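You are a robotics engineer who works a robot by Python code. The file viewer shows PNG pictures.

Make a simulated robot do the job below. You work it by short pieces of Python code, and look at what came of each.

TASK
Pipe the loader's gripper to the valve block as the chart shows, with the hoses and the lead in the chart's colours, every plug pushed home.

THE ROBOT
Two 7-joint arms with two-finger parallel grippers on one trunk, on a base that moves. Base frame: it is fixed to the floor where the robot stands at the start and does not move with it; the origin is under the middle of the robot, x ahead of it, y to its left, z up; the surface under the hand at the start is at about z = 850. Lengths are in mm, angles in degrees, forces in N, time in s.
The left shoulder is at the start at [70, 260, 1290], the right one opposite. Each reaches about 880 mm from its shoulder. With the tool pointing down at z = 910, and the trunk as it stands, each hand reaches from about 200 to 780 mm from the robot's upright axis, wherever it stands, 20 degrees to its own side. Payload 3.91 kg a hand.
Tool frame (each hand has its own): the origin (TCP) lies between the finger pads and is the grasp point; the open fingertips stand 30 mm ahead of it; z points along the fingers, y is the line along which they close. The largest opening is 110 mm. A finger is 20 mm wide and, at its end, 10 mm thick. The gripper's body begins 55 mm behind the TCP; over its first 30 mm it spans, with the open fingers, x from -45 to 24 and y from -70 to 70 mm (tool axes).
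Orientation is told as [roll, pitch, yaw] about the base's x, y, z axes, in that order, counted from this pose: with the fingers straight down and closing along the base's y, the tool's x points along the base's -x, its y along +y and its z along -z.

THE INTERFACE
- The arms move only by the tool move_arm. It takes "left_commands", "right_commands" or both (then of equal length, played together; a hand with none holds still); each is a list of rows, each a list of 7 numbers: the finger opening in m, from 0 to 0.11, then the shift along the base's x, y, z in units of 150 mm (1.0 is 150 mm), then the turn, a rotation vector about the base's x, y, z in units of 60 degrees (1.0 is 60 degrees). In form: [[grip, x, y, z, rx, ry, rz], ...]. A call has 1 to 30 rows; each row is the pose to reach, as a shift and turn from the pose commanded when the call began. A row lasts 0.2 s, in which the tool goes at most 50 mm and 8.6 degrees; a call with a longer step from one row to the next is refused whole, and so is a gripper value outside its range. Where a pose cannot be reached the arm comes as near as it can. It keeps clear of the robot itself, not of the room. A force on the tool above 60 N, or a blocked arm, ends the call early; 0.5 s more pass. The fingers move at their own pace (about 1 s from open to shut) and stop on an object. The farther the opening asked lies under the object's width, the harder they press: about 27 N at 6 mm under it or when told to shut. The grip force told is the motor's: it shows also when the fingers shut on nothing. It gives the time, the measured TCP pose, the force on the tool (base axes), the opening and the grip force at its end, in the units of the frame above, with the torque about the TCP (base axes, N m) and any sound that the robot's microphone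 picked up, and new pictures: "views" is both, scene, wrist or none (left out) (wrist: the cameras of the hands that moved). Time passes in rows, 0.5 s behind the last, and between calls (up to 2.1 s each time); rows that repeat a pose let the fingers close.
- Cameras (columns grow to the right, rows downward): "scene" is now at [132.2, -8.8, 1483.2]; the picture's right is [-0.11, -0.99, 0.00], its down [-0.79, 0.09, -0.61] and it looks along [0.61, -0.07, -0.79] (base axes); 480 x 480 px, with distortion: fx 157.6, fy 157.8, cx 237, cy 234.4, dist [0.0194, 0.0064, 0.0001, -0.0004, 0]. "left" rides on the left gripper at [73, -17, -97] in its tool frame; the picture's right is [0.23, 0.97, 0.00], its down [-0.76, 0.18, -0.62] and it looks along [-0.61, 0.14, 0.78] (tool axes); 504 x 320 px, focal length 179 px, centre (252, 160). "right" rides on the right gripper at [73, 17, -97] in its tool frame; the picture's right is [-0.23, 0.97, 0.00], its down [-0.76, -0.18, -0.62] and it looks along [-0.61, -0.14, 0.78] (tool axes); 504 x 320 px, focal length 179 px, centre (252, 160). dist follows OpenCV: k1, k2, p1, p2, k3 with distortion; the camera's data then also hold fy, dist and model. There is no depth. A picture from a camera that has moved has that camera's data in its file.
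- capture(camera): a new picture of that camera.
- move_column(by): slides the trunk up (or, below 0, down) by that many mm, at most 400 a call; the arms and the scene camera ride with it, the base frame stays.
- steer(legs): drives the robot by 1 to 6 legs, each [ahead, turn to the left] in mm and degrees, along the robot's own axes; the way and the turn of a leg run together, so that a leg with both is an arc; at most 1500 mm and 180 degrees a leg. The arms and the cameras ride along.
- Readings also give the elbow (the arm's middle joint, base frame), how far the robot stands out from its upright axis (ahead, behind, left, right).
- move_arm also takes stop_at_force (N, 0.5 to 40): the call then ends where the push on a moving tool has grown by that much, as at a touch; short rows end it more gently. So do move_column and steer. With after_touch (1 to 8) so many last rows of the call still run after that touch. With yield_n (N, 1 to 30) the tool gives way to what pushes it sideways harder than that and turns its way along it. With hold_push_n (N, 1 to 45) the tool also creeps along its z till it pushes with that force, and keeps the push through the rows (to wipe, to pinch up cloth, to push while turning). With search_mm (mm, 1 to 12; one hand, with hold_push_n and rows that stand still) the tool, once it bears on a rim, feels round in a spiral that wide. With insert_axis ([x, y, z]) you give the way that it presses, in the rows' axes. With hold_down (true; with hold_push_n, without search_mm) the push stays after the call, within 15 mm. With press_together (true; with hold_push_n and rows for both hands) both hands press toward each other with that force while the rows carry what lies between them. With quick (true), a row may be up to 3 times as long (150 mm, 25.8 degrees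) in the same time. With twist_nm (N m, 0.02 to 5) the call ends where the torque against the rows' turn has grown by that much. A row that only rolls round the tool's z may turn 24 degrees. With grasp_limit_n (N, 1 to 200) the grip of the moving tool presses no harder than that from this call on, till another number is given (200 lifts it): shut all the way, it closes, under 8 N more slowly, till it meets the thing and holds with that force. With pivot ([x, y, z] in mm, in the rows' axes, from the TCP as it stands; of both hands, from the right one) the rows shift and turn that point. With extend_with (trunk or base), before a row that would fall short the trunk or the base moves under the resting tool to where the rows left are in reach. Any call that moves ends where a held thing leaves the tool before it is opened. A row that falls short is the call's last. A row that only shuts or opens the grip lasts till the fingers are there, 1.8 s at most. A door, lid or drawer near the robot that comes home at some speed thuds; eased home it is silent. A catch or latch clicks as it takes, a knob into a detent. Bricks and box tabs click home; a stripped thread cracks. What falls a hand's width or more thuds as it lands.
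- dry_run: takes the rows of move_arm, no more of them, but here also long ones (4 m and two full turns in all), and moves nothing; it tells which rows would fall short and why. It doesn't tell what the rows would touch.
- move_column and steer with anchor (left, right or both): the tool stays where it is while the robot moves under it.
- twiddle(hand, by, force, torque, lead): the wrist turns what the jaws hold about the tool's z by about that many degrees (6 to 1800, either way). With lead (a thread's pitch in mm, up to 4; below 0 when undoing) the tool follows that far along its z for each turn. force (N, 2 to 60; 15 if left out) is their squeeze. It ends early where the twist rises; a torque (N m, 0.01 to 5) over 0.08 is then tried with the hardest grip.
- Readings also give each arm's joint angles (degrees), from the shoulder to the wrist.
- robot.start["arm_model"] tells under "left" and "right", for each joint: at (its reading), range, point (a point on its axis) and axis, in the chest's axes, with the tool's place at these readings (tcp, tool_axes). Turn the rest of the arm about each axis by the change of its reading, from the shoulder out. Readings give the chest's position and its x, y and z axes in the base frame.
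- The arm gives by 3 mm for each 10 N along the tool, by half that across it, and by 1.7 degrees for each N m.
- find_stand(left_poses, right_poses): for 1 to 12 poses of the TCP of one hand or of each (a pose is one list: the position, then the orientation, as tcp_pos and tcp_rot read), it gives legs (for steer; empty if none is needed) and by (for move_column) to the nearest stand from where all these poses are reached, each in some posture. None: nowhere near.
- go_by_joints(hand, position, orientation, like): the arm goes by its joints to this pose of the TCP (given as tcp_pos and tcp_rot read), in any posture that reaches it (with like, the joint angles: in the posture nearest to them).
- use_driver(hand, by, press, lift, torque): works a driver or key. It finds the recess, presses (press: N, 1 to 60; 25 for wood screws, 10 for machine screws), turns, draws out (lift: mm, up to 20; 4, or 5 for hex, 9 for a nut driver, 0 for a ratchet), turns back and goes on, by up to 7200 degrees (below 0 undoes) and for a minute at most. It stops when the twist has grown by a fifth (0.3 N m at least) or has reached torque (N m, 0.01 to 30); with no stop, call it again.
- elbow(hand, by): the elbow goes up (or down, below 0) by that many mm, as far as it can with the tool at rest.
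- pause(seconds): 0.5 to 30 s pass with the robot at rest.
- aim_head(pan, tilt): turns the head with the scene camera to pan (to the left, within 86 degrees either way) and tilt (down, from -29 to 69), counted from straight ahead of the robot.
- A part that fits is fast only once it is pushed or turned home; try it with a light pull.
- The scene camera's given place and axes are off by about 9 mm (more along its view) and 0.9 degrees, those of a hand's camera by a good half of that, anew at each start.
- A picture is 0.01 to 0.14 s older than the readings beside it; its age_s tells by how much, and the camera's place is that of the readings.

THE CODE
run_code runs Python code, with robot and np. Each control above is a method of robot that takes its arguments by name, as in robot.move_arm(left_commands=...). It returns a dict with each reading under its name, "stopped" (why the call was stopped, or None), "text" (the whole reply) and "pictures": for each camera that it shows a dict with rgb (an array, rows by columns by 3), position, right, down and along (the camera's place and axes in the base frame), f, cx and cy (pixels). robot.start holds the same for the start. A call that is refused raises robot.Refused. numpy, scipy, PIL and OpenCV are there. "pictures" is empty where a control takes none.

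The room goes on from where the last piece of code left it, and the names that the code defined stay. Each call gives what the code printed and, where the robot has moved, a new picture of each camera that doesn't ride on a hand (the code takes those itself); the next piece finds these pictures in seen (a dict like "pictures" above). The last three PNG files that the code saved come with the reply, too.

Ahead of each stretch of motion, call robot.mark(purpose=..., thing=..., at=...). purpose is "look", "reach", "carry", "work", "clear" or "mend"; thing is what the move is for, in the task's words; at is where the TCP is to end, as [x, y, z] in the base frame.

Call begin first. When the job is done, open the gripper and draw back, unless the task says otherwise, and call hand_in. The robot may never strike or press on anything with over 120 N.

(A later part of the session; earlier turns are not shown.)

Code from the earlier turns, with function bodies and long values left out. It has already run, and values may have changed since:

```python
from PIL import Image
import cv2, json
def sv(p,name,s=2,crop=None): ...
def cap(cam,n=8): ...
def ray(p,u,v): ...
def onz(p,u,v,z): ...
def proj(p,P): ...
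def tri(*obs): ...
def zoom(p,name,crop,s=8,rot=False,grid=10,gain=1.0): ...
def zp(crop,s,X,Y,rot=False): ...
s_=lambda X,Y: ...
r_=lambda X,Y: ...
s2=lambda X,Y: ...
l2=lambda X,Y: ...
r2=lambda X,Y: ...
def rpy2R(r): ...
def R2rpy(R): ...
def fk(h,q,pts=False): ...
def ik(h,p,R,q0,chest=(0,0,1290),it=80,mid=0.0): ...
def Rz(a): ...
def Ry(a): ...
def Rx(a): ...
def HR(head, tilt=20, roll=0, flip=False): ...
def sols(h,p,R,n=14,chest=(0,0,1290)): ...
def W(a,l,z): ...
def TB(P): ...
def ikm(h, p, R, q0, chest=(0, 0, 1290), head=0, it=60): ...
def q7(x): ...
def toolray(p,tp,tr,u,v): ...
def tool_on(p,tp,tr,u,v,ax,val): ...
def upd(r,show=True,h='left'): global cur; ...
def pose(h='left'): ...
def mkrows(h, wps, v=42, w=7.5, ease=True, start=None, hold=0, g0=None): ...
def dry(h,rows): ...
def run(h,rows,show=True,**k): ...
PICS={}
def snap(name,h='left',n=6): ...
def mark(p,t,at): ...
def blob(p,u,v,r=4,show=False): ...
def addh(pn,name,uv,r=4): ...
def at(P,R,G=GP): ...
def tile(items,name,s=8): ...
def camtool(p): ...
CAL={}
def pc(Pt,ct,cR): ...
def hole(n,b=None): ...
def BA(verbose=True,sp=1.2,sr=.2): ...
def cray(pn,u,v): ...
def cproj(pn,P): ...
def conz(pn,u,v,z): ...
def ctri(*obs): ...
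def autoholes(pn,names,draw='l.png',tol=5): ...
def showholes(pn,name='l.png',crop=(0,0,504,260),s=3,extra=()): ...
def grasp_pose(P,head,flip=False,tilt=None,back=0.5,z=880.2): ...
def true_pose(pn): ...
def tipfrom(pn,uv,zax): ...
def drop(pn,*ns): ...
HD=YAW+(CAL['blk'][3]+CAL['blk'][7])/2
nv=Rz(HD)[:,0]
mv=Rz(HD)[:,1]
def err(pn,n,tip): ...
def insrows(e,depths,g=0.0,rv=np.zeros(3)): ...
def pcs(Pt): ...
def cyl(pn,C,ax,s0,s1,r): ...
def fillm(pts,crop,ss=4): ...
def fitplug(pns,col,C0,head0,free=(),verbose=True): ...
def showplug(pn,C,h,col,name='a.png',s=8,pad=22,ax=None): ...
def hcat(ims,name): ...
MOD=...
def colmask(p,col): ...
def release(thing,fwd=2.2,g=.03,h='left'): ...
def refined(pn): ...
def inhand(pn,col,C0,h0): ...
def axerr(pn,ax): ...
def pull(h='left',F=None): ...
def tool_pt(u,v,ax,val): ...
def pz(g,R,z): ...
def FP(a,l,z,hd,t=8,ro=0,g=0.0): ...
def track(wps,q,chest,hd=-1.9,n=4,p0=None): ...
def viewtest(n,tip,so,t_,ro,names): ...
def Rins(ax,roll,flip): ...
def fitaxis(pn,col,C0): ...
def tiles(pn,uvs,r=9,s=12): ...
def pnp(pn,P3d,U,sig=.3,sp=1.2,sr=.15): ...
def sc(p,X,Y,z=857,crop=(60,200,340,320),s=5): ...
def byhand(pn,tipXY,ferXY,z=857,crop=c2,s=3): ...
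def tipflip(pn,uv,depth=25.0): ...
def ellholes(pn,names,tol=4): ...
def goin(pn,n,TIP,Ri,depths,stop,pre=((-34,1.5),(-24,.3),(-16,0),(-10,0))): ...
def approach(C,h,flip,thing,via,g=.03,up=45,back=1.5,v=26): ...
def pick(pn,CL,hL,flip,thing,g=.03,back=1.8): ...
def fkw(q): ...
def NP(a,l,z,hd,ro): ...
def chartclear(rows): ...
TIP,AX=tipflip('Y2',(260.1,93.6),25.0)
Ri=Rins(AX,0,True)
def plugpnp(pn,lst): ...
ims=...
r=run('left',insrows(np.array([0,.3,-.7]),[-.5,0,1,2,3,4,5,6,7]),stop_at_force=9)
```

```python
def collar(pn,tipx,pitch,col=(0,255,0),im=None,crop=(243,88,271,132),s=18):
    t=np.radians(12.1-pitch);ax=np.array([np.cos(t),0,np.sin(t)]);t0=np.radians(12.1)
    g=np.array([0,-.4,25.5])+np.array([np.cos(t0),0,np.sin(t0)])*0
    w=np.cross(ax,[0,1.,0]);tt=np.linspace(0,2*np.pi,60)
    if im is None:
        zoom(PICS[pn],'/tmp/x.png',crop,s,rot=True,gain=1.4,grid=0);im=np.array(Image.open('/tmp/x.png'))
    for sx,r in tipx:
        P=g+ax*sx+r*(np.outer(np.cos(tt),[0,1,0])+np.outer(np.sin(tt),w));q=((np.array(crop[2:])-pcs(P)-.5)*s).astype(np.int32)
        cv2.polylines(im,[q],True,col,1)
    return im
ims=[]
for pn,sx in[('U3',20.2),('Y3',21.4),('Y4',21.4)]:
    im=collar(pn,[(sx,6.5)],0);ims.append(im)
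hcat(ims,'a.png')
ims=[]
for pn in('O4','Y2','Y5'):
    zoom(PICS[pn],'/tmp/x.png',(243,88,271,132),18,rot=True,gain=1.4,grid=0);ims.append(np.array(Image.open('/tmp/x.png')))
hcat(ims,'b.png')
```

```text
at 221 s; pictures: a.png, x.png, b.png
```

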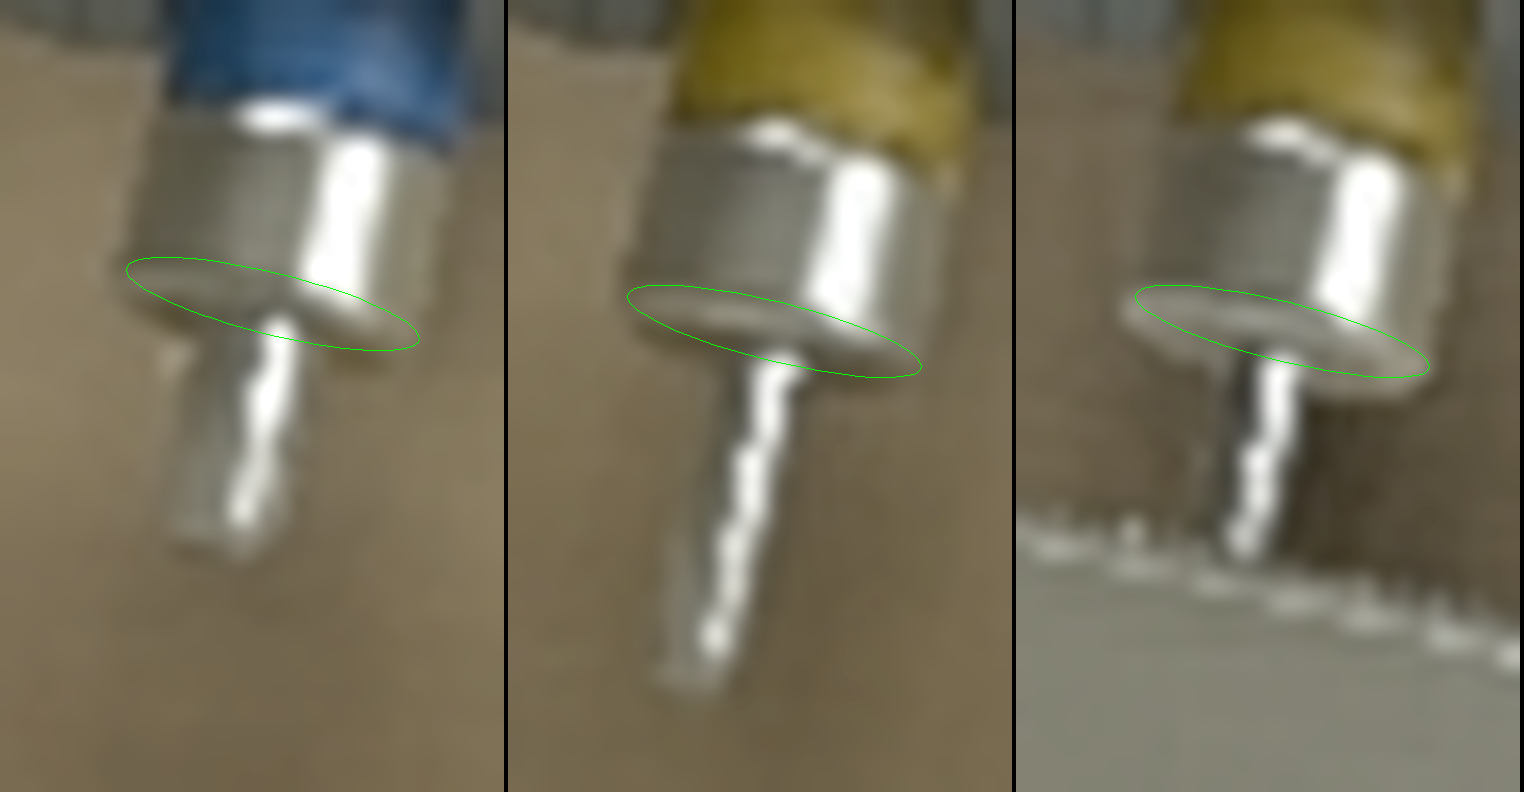

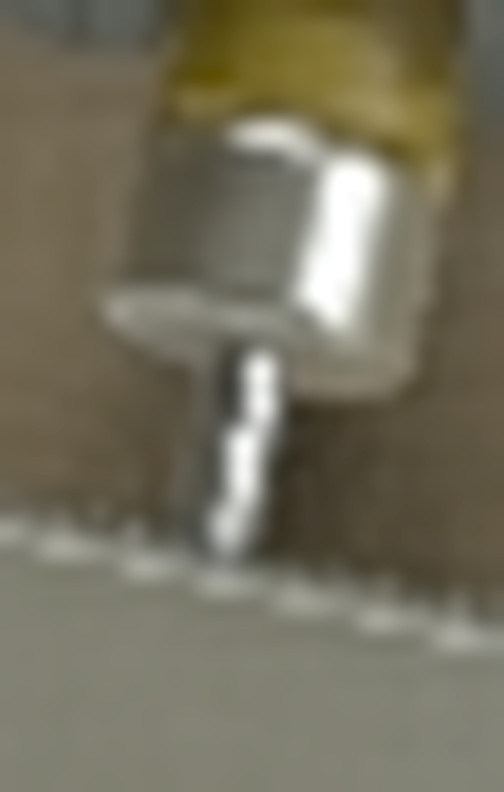

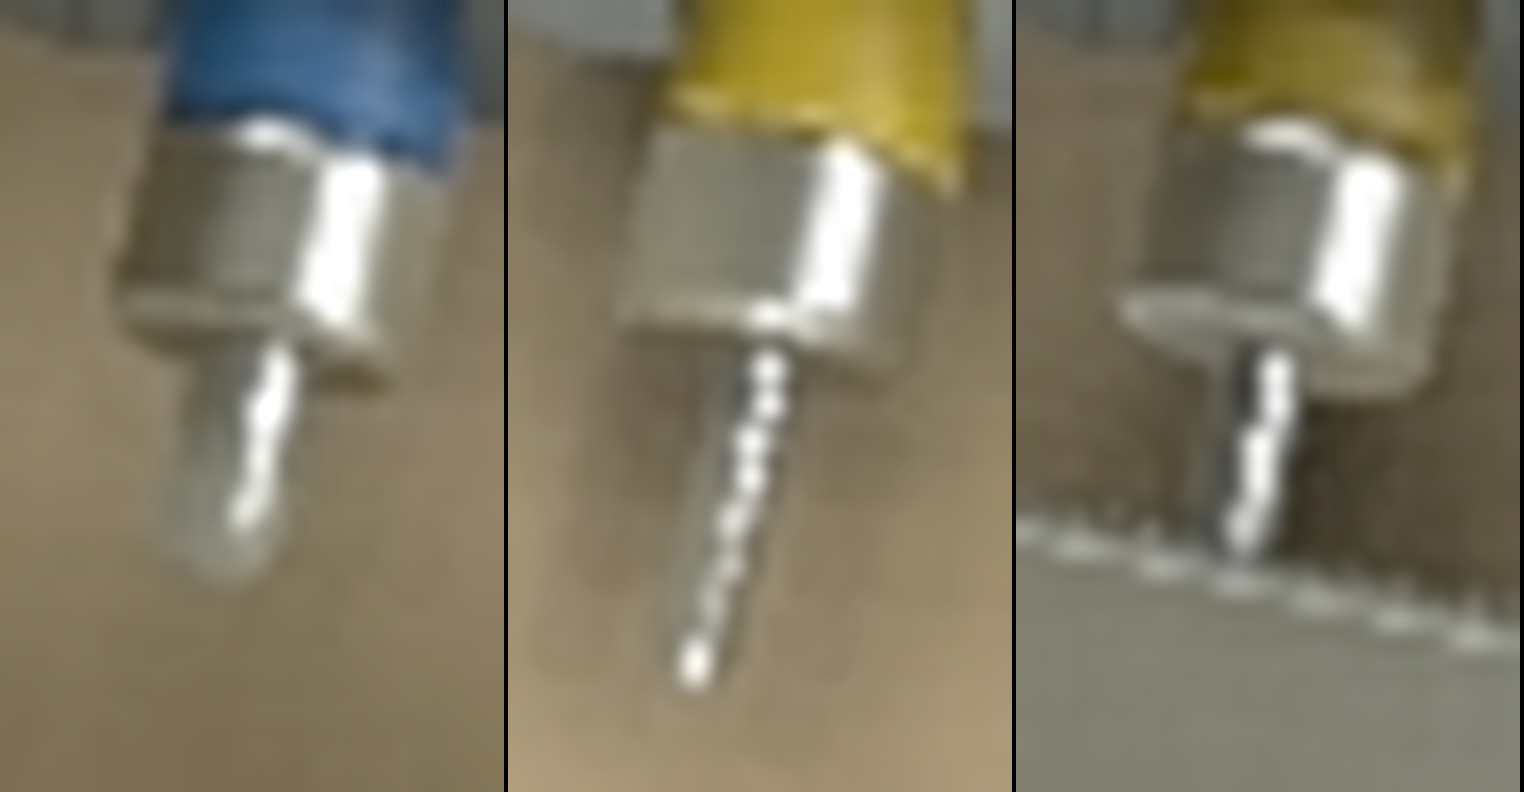

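```python
r=run('left',[[0.0,0,0,0,0,0,0]]*5,hold_push_n=15,search_mm=2.5,insert_axis=nv.tolist())
print(r['text'][-700:])
snap('Y6');print('F',TB(np.array(r['left_wrist_force'])).round(1),r['left_moment'])
plugpnp('Y6',[('g2','blue'),('g3','yellow'),('3','blue')]);print('err',err('Y6','I',TIP).round(2))
tile([(PICS['Y5'],(190,82,280,160)),(PICS['Y6'],(190,82,280,160))],'b.png',8)
```

```text
t 225.0 stopped stopped in row 5 (left hand): it sank and bears again, or is held from two sides; the commanded pose is now the measured one | tcp [670.6, 166.0, 908.6] TB [647.9 239.7 908.6] rot [-0.2, 8.2, 173.0] F [-4.2, 0.2, 2.5] open 12.3 26.8 q [93.1, 21.8, -118.8, 93.6, -59.2, -6.4, -23.8] elb [ 506.  419. 1280.] chest [105.8, -1.3, 1277.8]
{'left_mean force': [-7.61, -0.33, 1.92], 'right_mean force': [0.04, 0.08, 0.07], "left joints allow a turn about the tool's z of": [160.0, -200.0], 'the left tool went since the first touch': [11.7, -2.1, 3.2], 'stopped in row 5 (left hand)': 'it sank and bears again, or is held from two sides; the commanded pose is now the measured one'}
 0.02, 0.01]
right_opening: 110.0
right_gripper_force: 0.1
right_joint angles: [135.4, 55.8, -101.2, 134.9, -66.6, 34.8, -157.1]
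right_elbow: [328.4, -563.5, 1442.9]
left joints allow a turn about the tool's z of: [160.0, -200.0]
the left tool went since the first touch: [11.7, -2.1, 3.2]
trunk travel left (down, up): [-788.0, 152.0]
robot x, y, heading: [103.4, -3.6, -2.0]
stands out: [643.0, 284.0, 453.0, 626.0]
chest position: [105.8, -1.3, 1277.8]
chest axes: [[0.9994, -0.0335, 0.0001], [0.0335, 0.9994, 0.0001], [-0.0001, -0.0001, 1.0]]
head pan, tilt: [-6.2, 52.4]
stopped in row 5 (left hand): it sank and bears again, or is held from two sides; the commanded pose is now the measured one
F [-4.2 -0.3  2.5] [0.02, -0.03, 0.01]
g2 [-3.08  0.87] 1.4
g3 [-3.91  1.37] 5.8
3 [-4.31 -0.  ] -0.0
pnp [4.13 0.03 0.26] [-0.17  0.   -0.06] [-0.3  0.6  0.4 -0.2  0.  -0.1]
err [-15.41  -0.07   0.09]
at 225 s; pictures: scene, t.png, b.png
```

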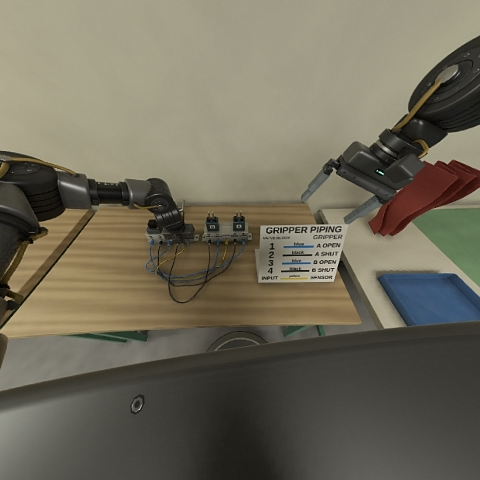

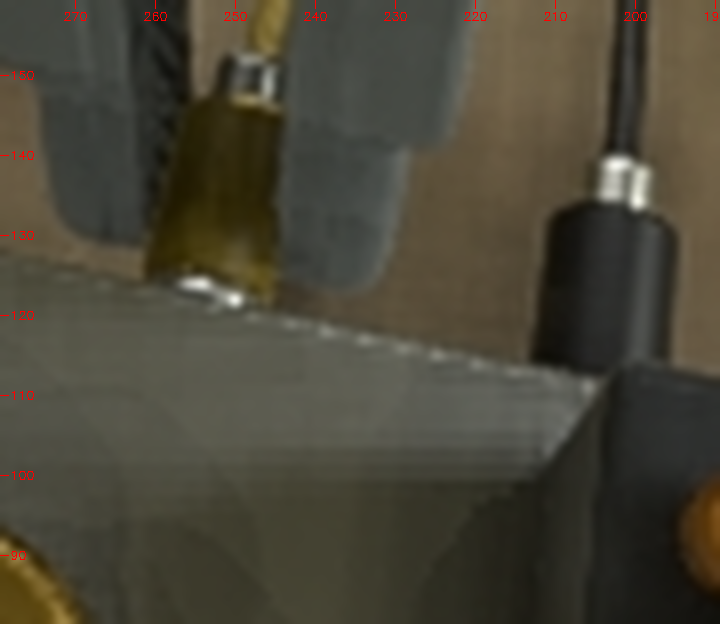

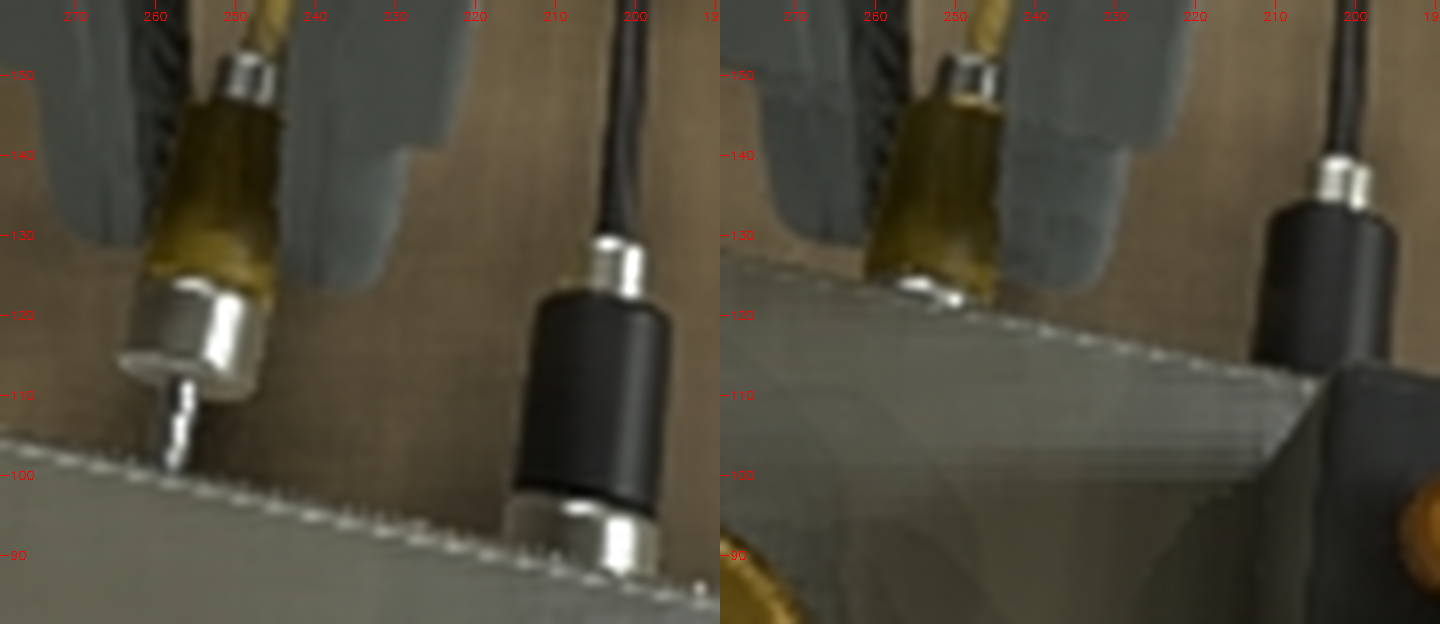

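```python
r=run('left',insrows(np.zeros(3),[1.5,3,4,5,6,7,8,8.5]),stop_at_force=16)
snap('Y7');print('F',TB(np.array(r['left_wrist_force'])).round(1),r['left_moment'],r.get('heard'))
tile([(PICS['Y6'],(130,82,280,160)),(PICS['Y7'],(130,82,280,160))],'b.png',5)
```

```text
t 226.8 stopped None | tcp [671.8, 165.9, 909.7] TB [649.1 239.8 909.7] rot [-0.2, 7.3, 172.9] F [-18.2, 2.8, 3.0] open 12.3 27.7 q [92.8, 21.0, -118.8, 91.2, -59.4, -4.5, -25.2] elb [ 510.  410. 1280.] chest [102.0, -1.7, 1277.3]
{"left joints allow a turn about the tool's z of": [150.0, -200.0], 'heard': 'snap'}
F [-18.4   0.8   3. ] [0.04, 0.27, 0.0] snap
at 227 s; pictures: scene, t.png, b.png
```

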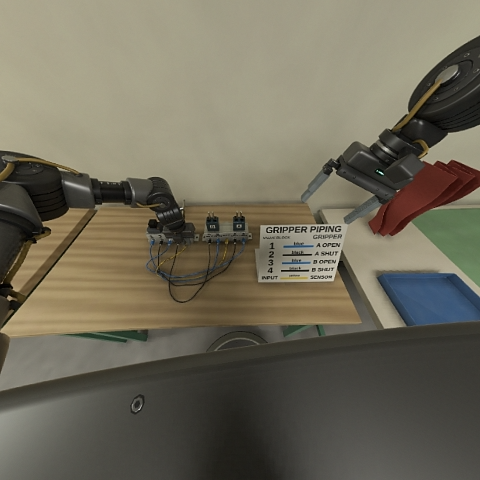

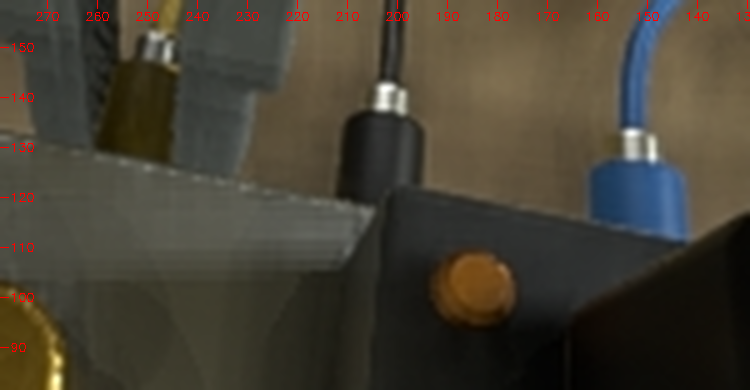

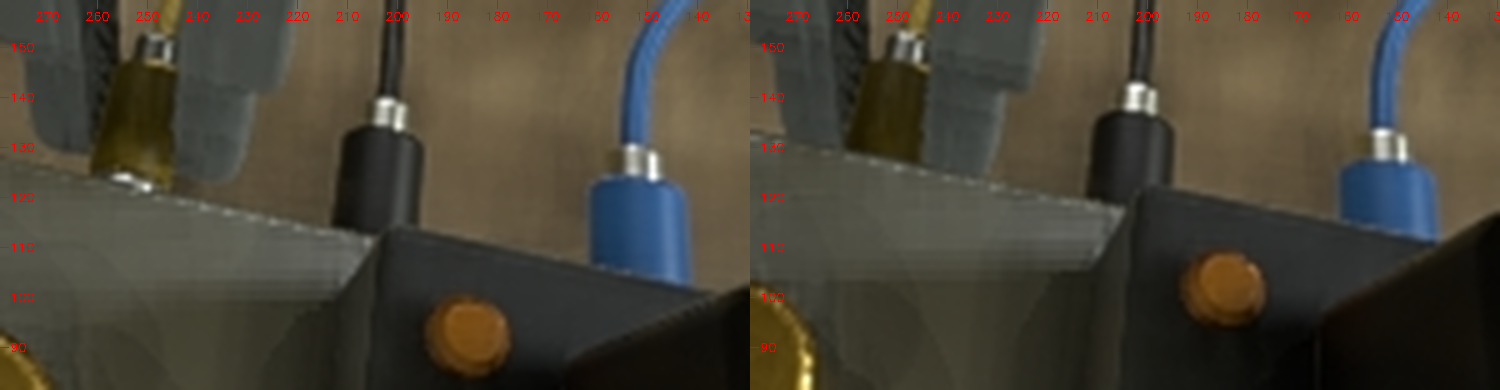

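```python
f=pull()
if f>2:
    release('yellow lead',fwd=f*.35,g=.026)
    p0,R0_=pose();Rf=HR(HD,30,0,True);pe=W(535,200,1010)
    mark('clear','yellow lead',pe)
    rows=mkrows('left',[(p0-nv*8+R0_@[0,0,-26],R0_,.026),(W(605,228,975),HR(HD,16,0,True),.04),(pe,Rf,.11)],v=22,w=5)
    d=dry('left',rows)
    if 'every row' in d['text']:
        r=run('left',rows)
        snap('Z1');zoom(PICS['Z1'],'a.png',(0,0,504,230),3,rot=False,grid=0)
        S2=cap('scene');zoom(S2,'s.png',(100,190,360,330),5,grid=0)
        Rr_=cap('right');sv(Rr_,'r.png',3)
```

```text
pull -11.8 force 5.2 None None 12.2
10 rows: every row is in reach
t 231.9 stopped None | tcp [555.4, 139.0, 1008.6] TB [ 536.4  200.  1008.6] rot [0.4, 30.4, 172.9] F [0.4, -0.6, -0.2] open 110.4 0.1 q [107.6, 13.8, -123.1, 138.7, -71.2, -36.6, 27.3] elb [ 510.  370. 1375.] chest [105.5, -1.1, 1276.0]
{"left joints allow a turn about the tool's z of": [200.0, -140.0]}
at 232 s; pictures: scene, a.png, s.png, r.png
```

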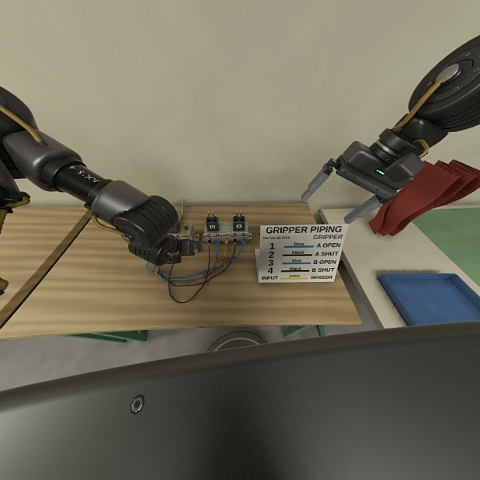

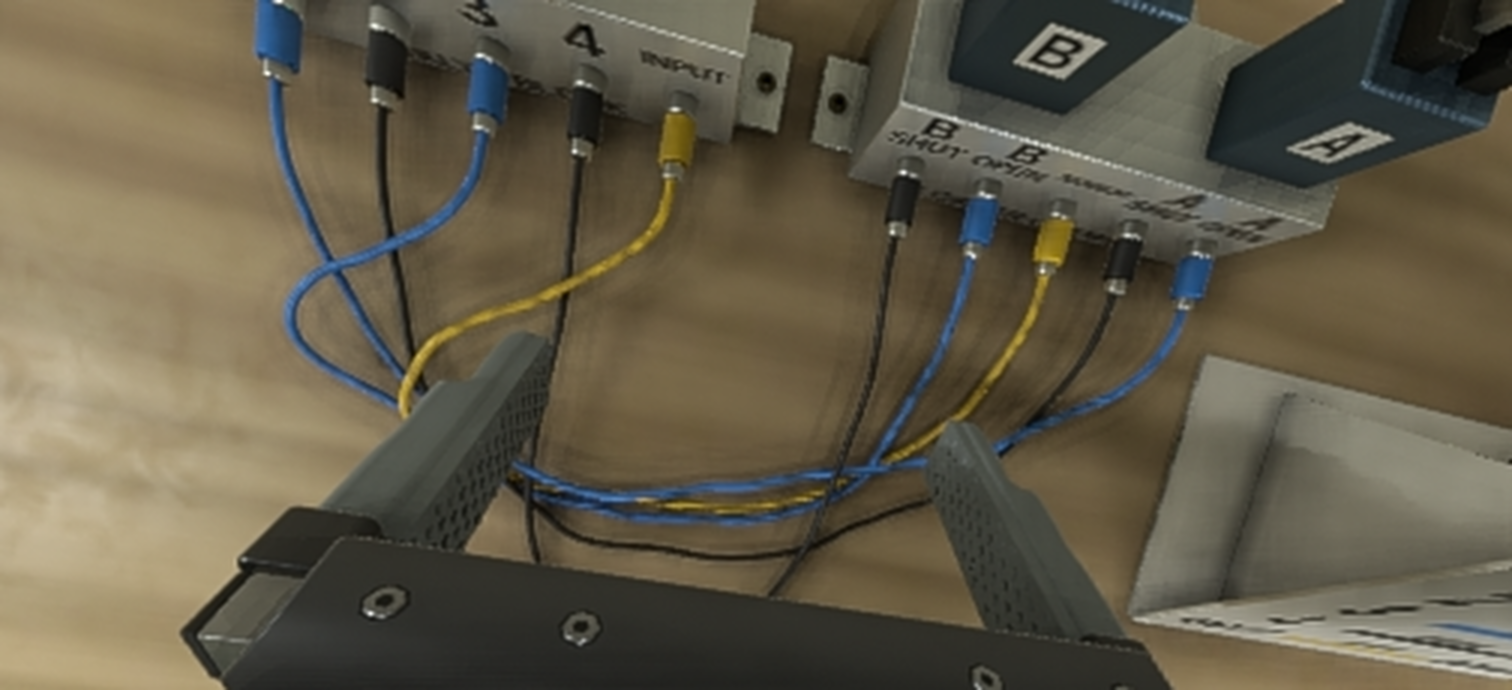

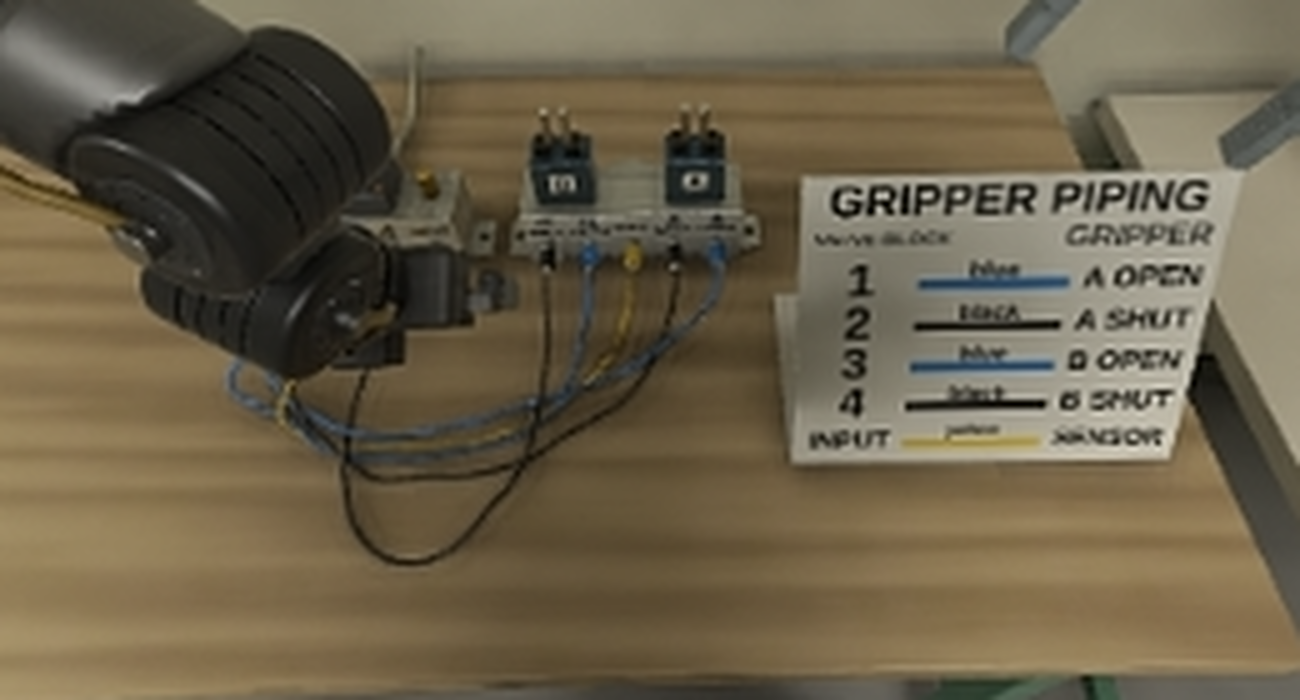

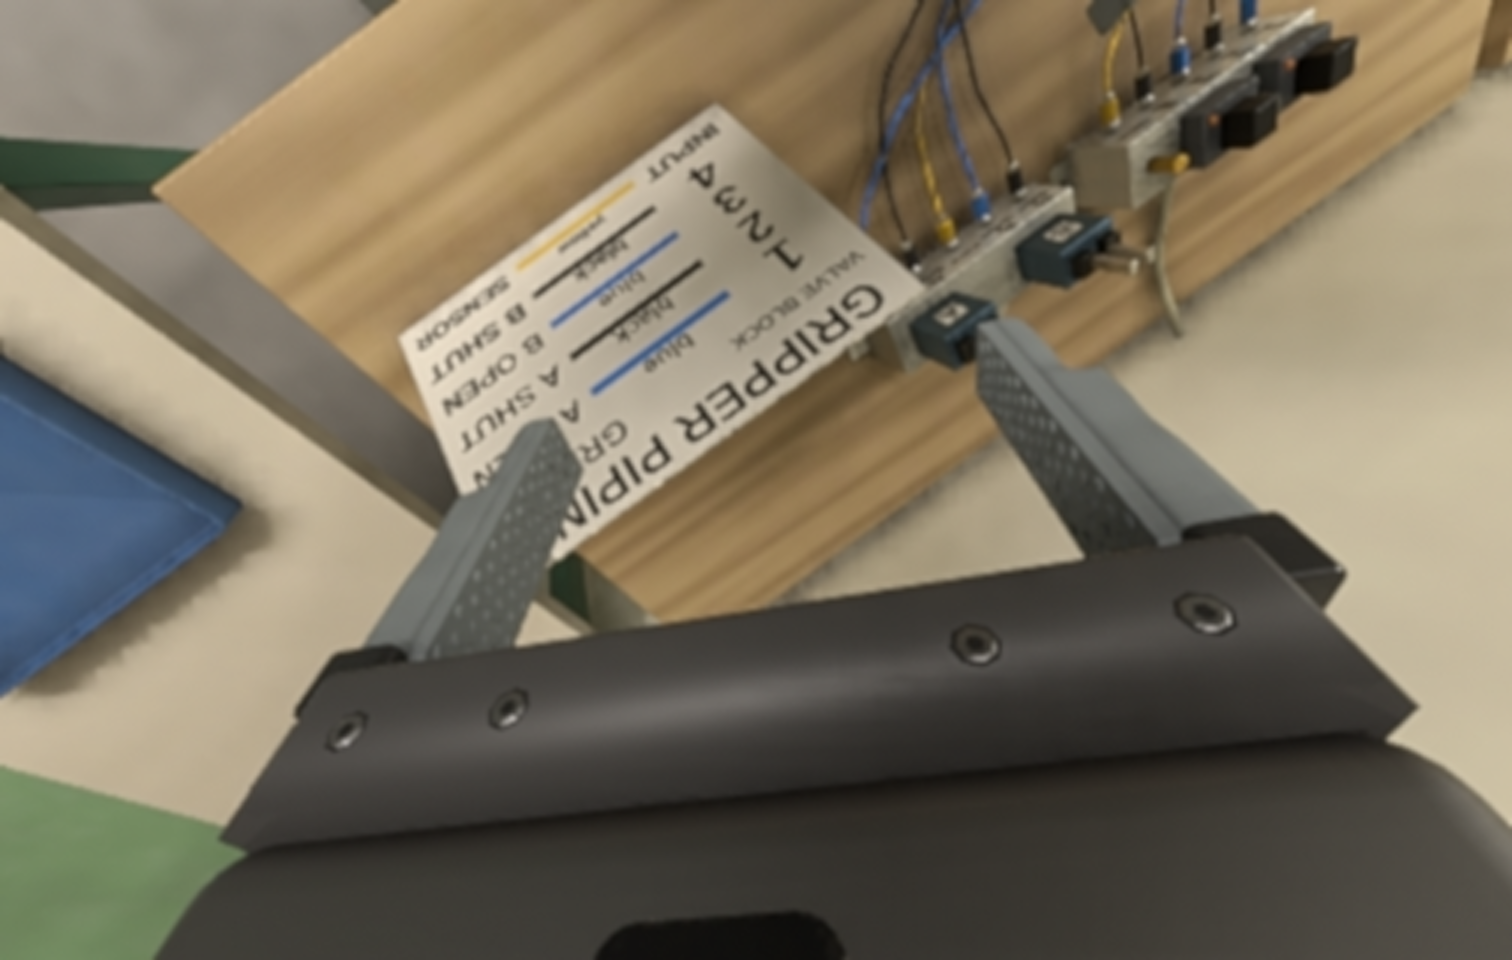

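Request:
hand_in()

```text
Handed in.
```

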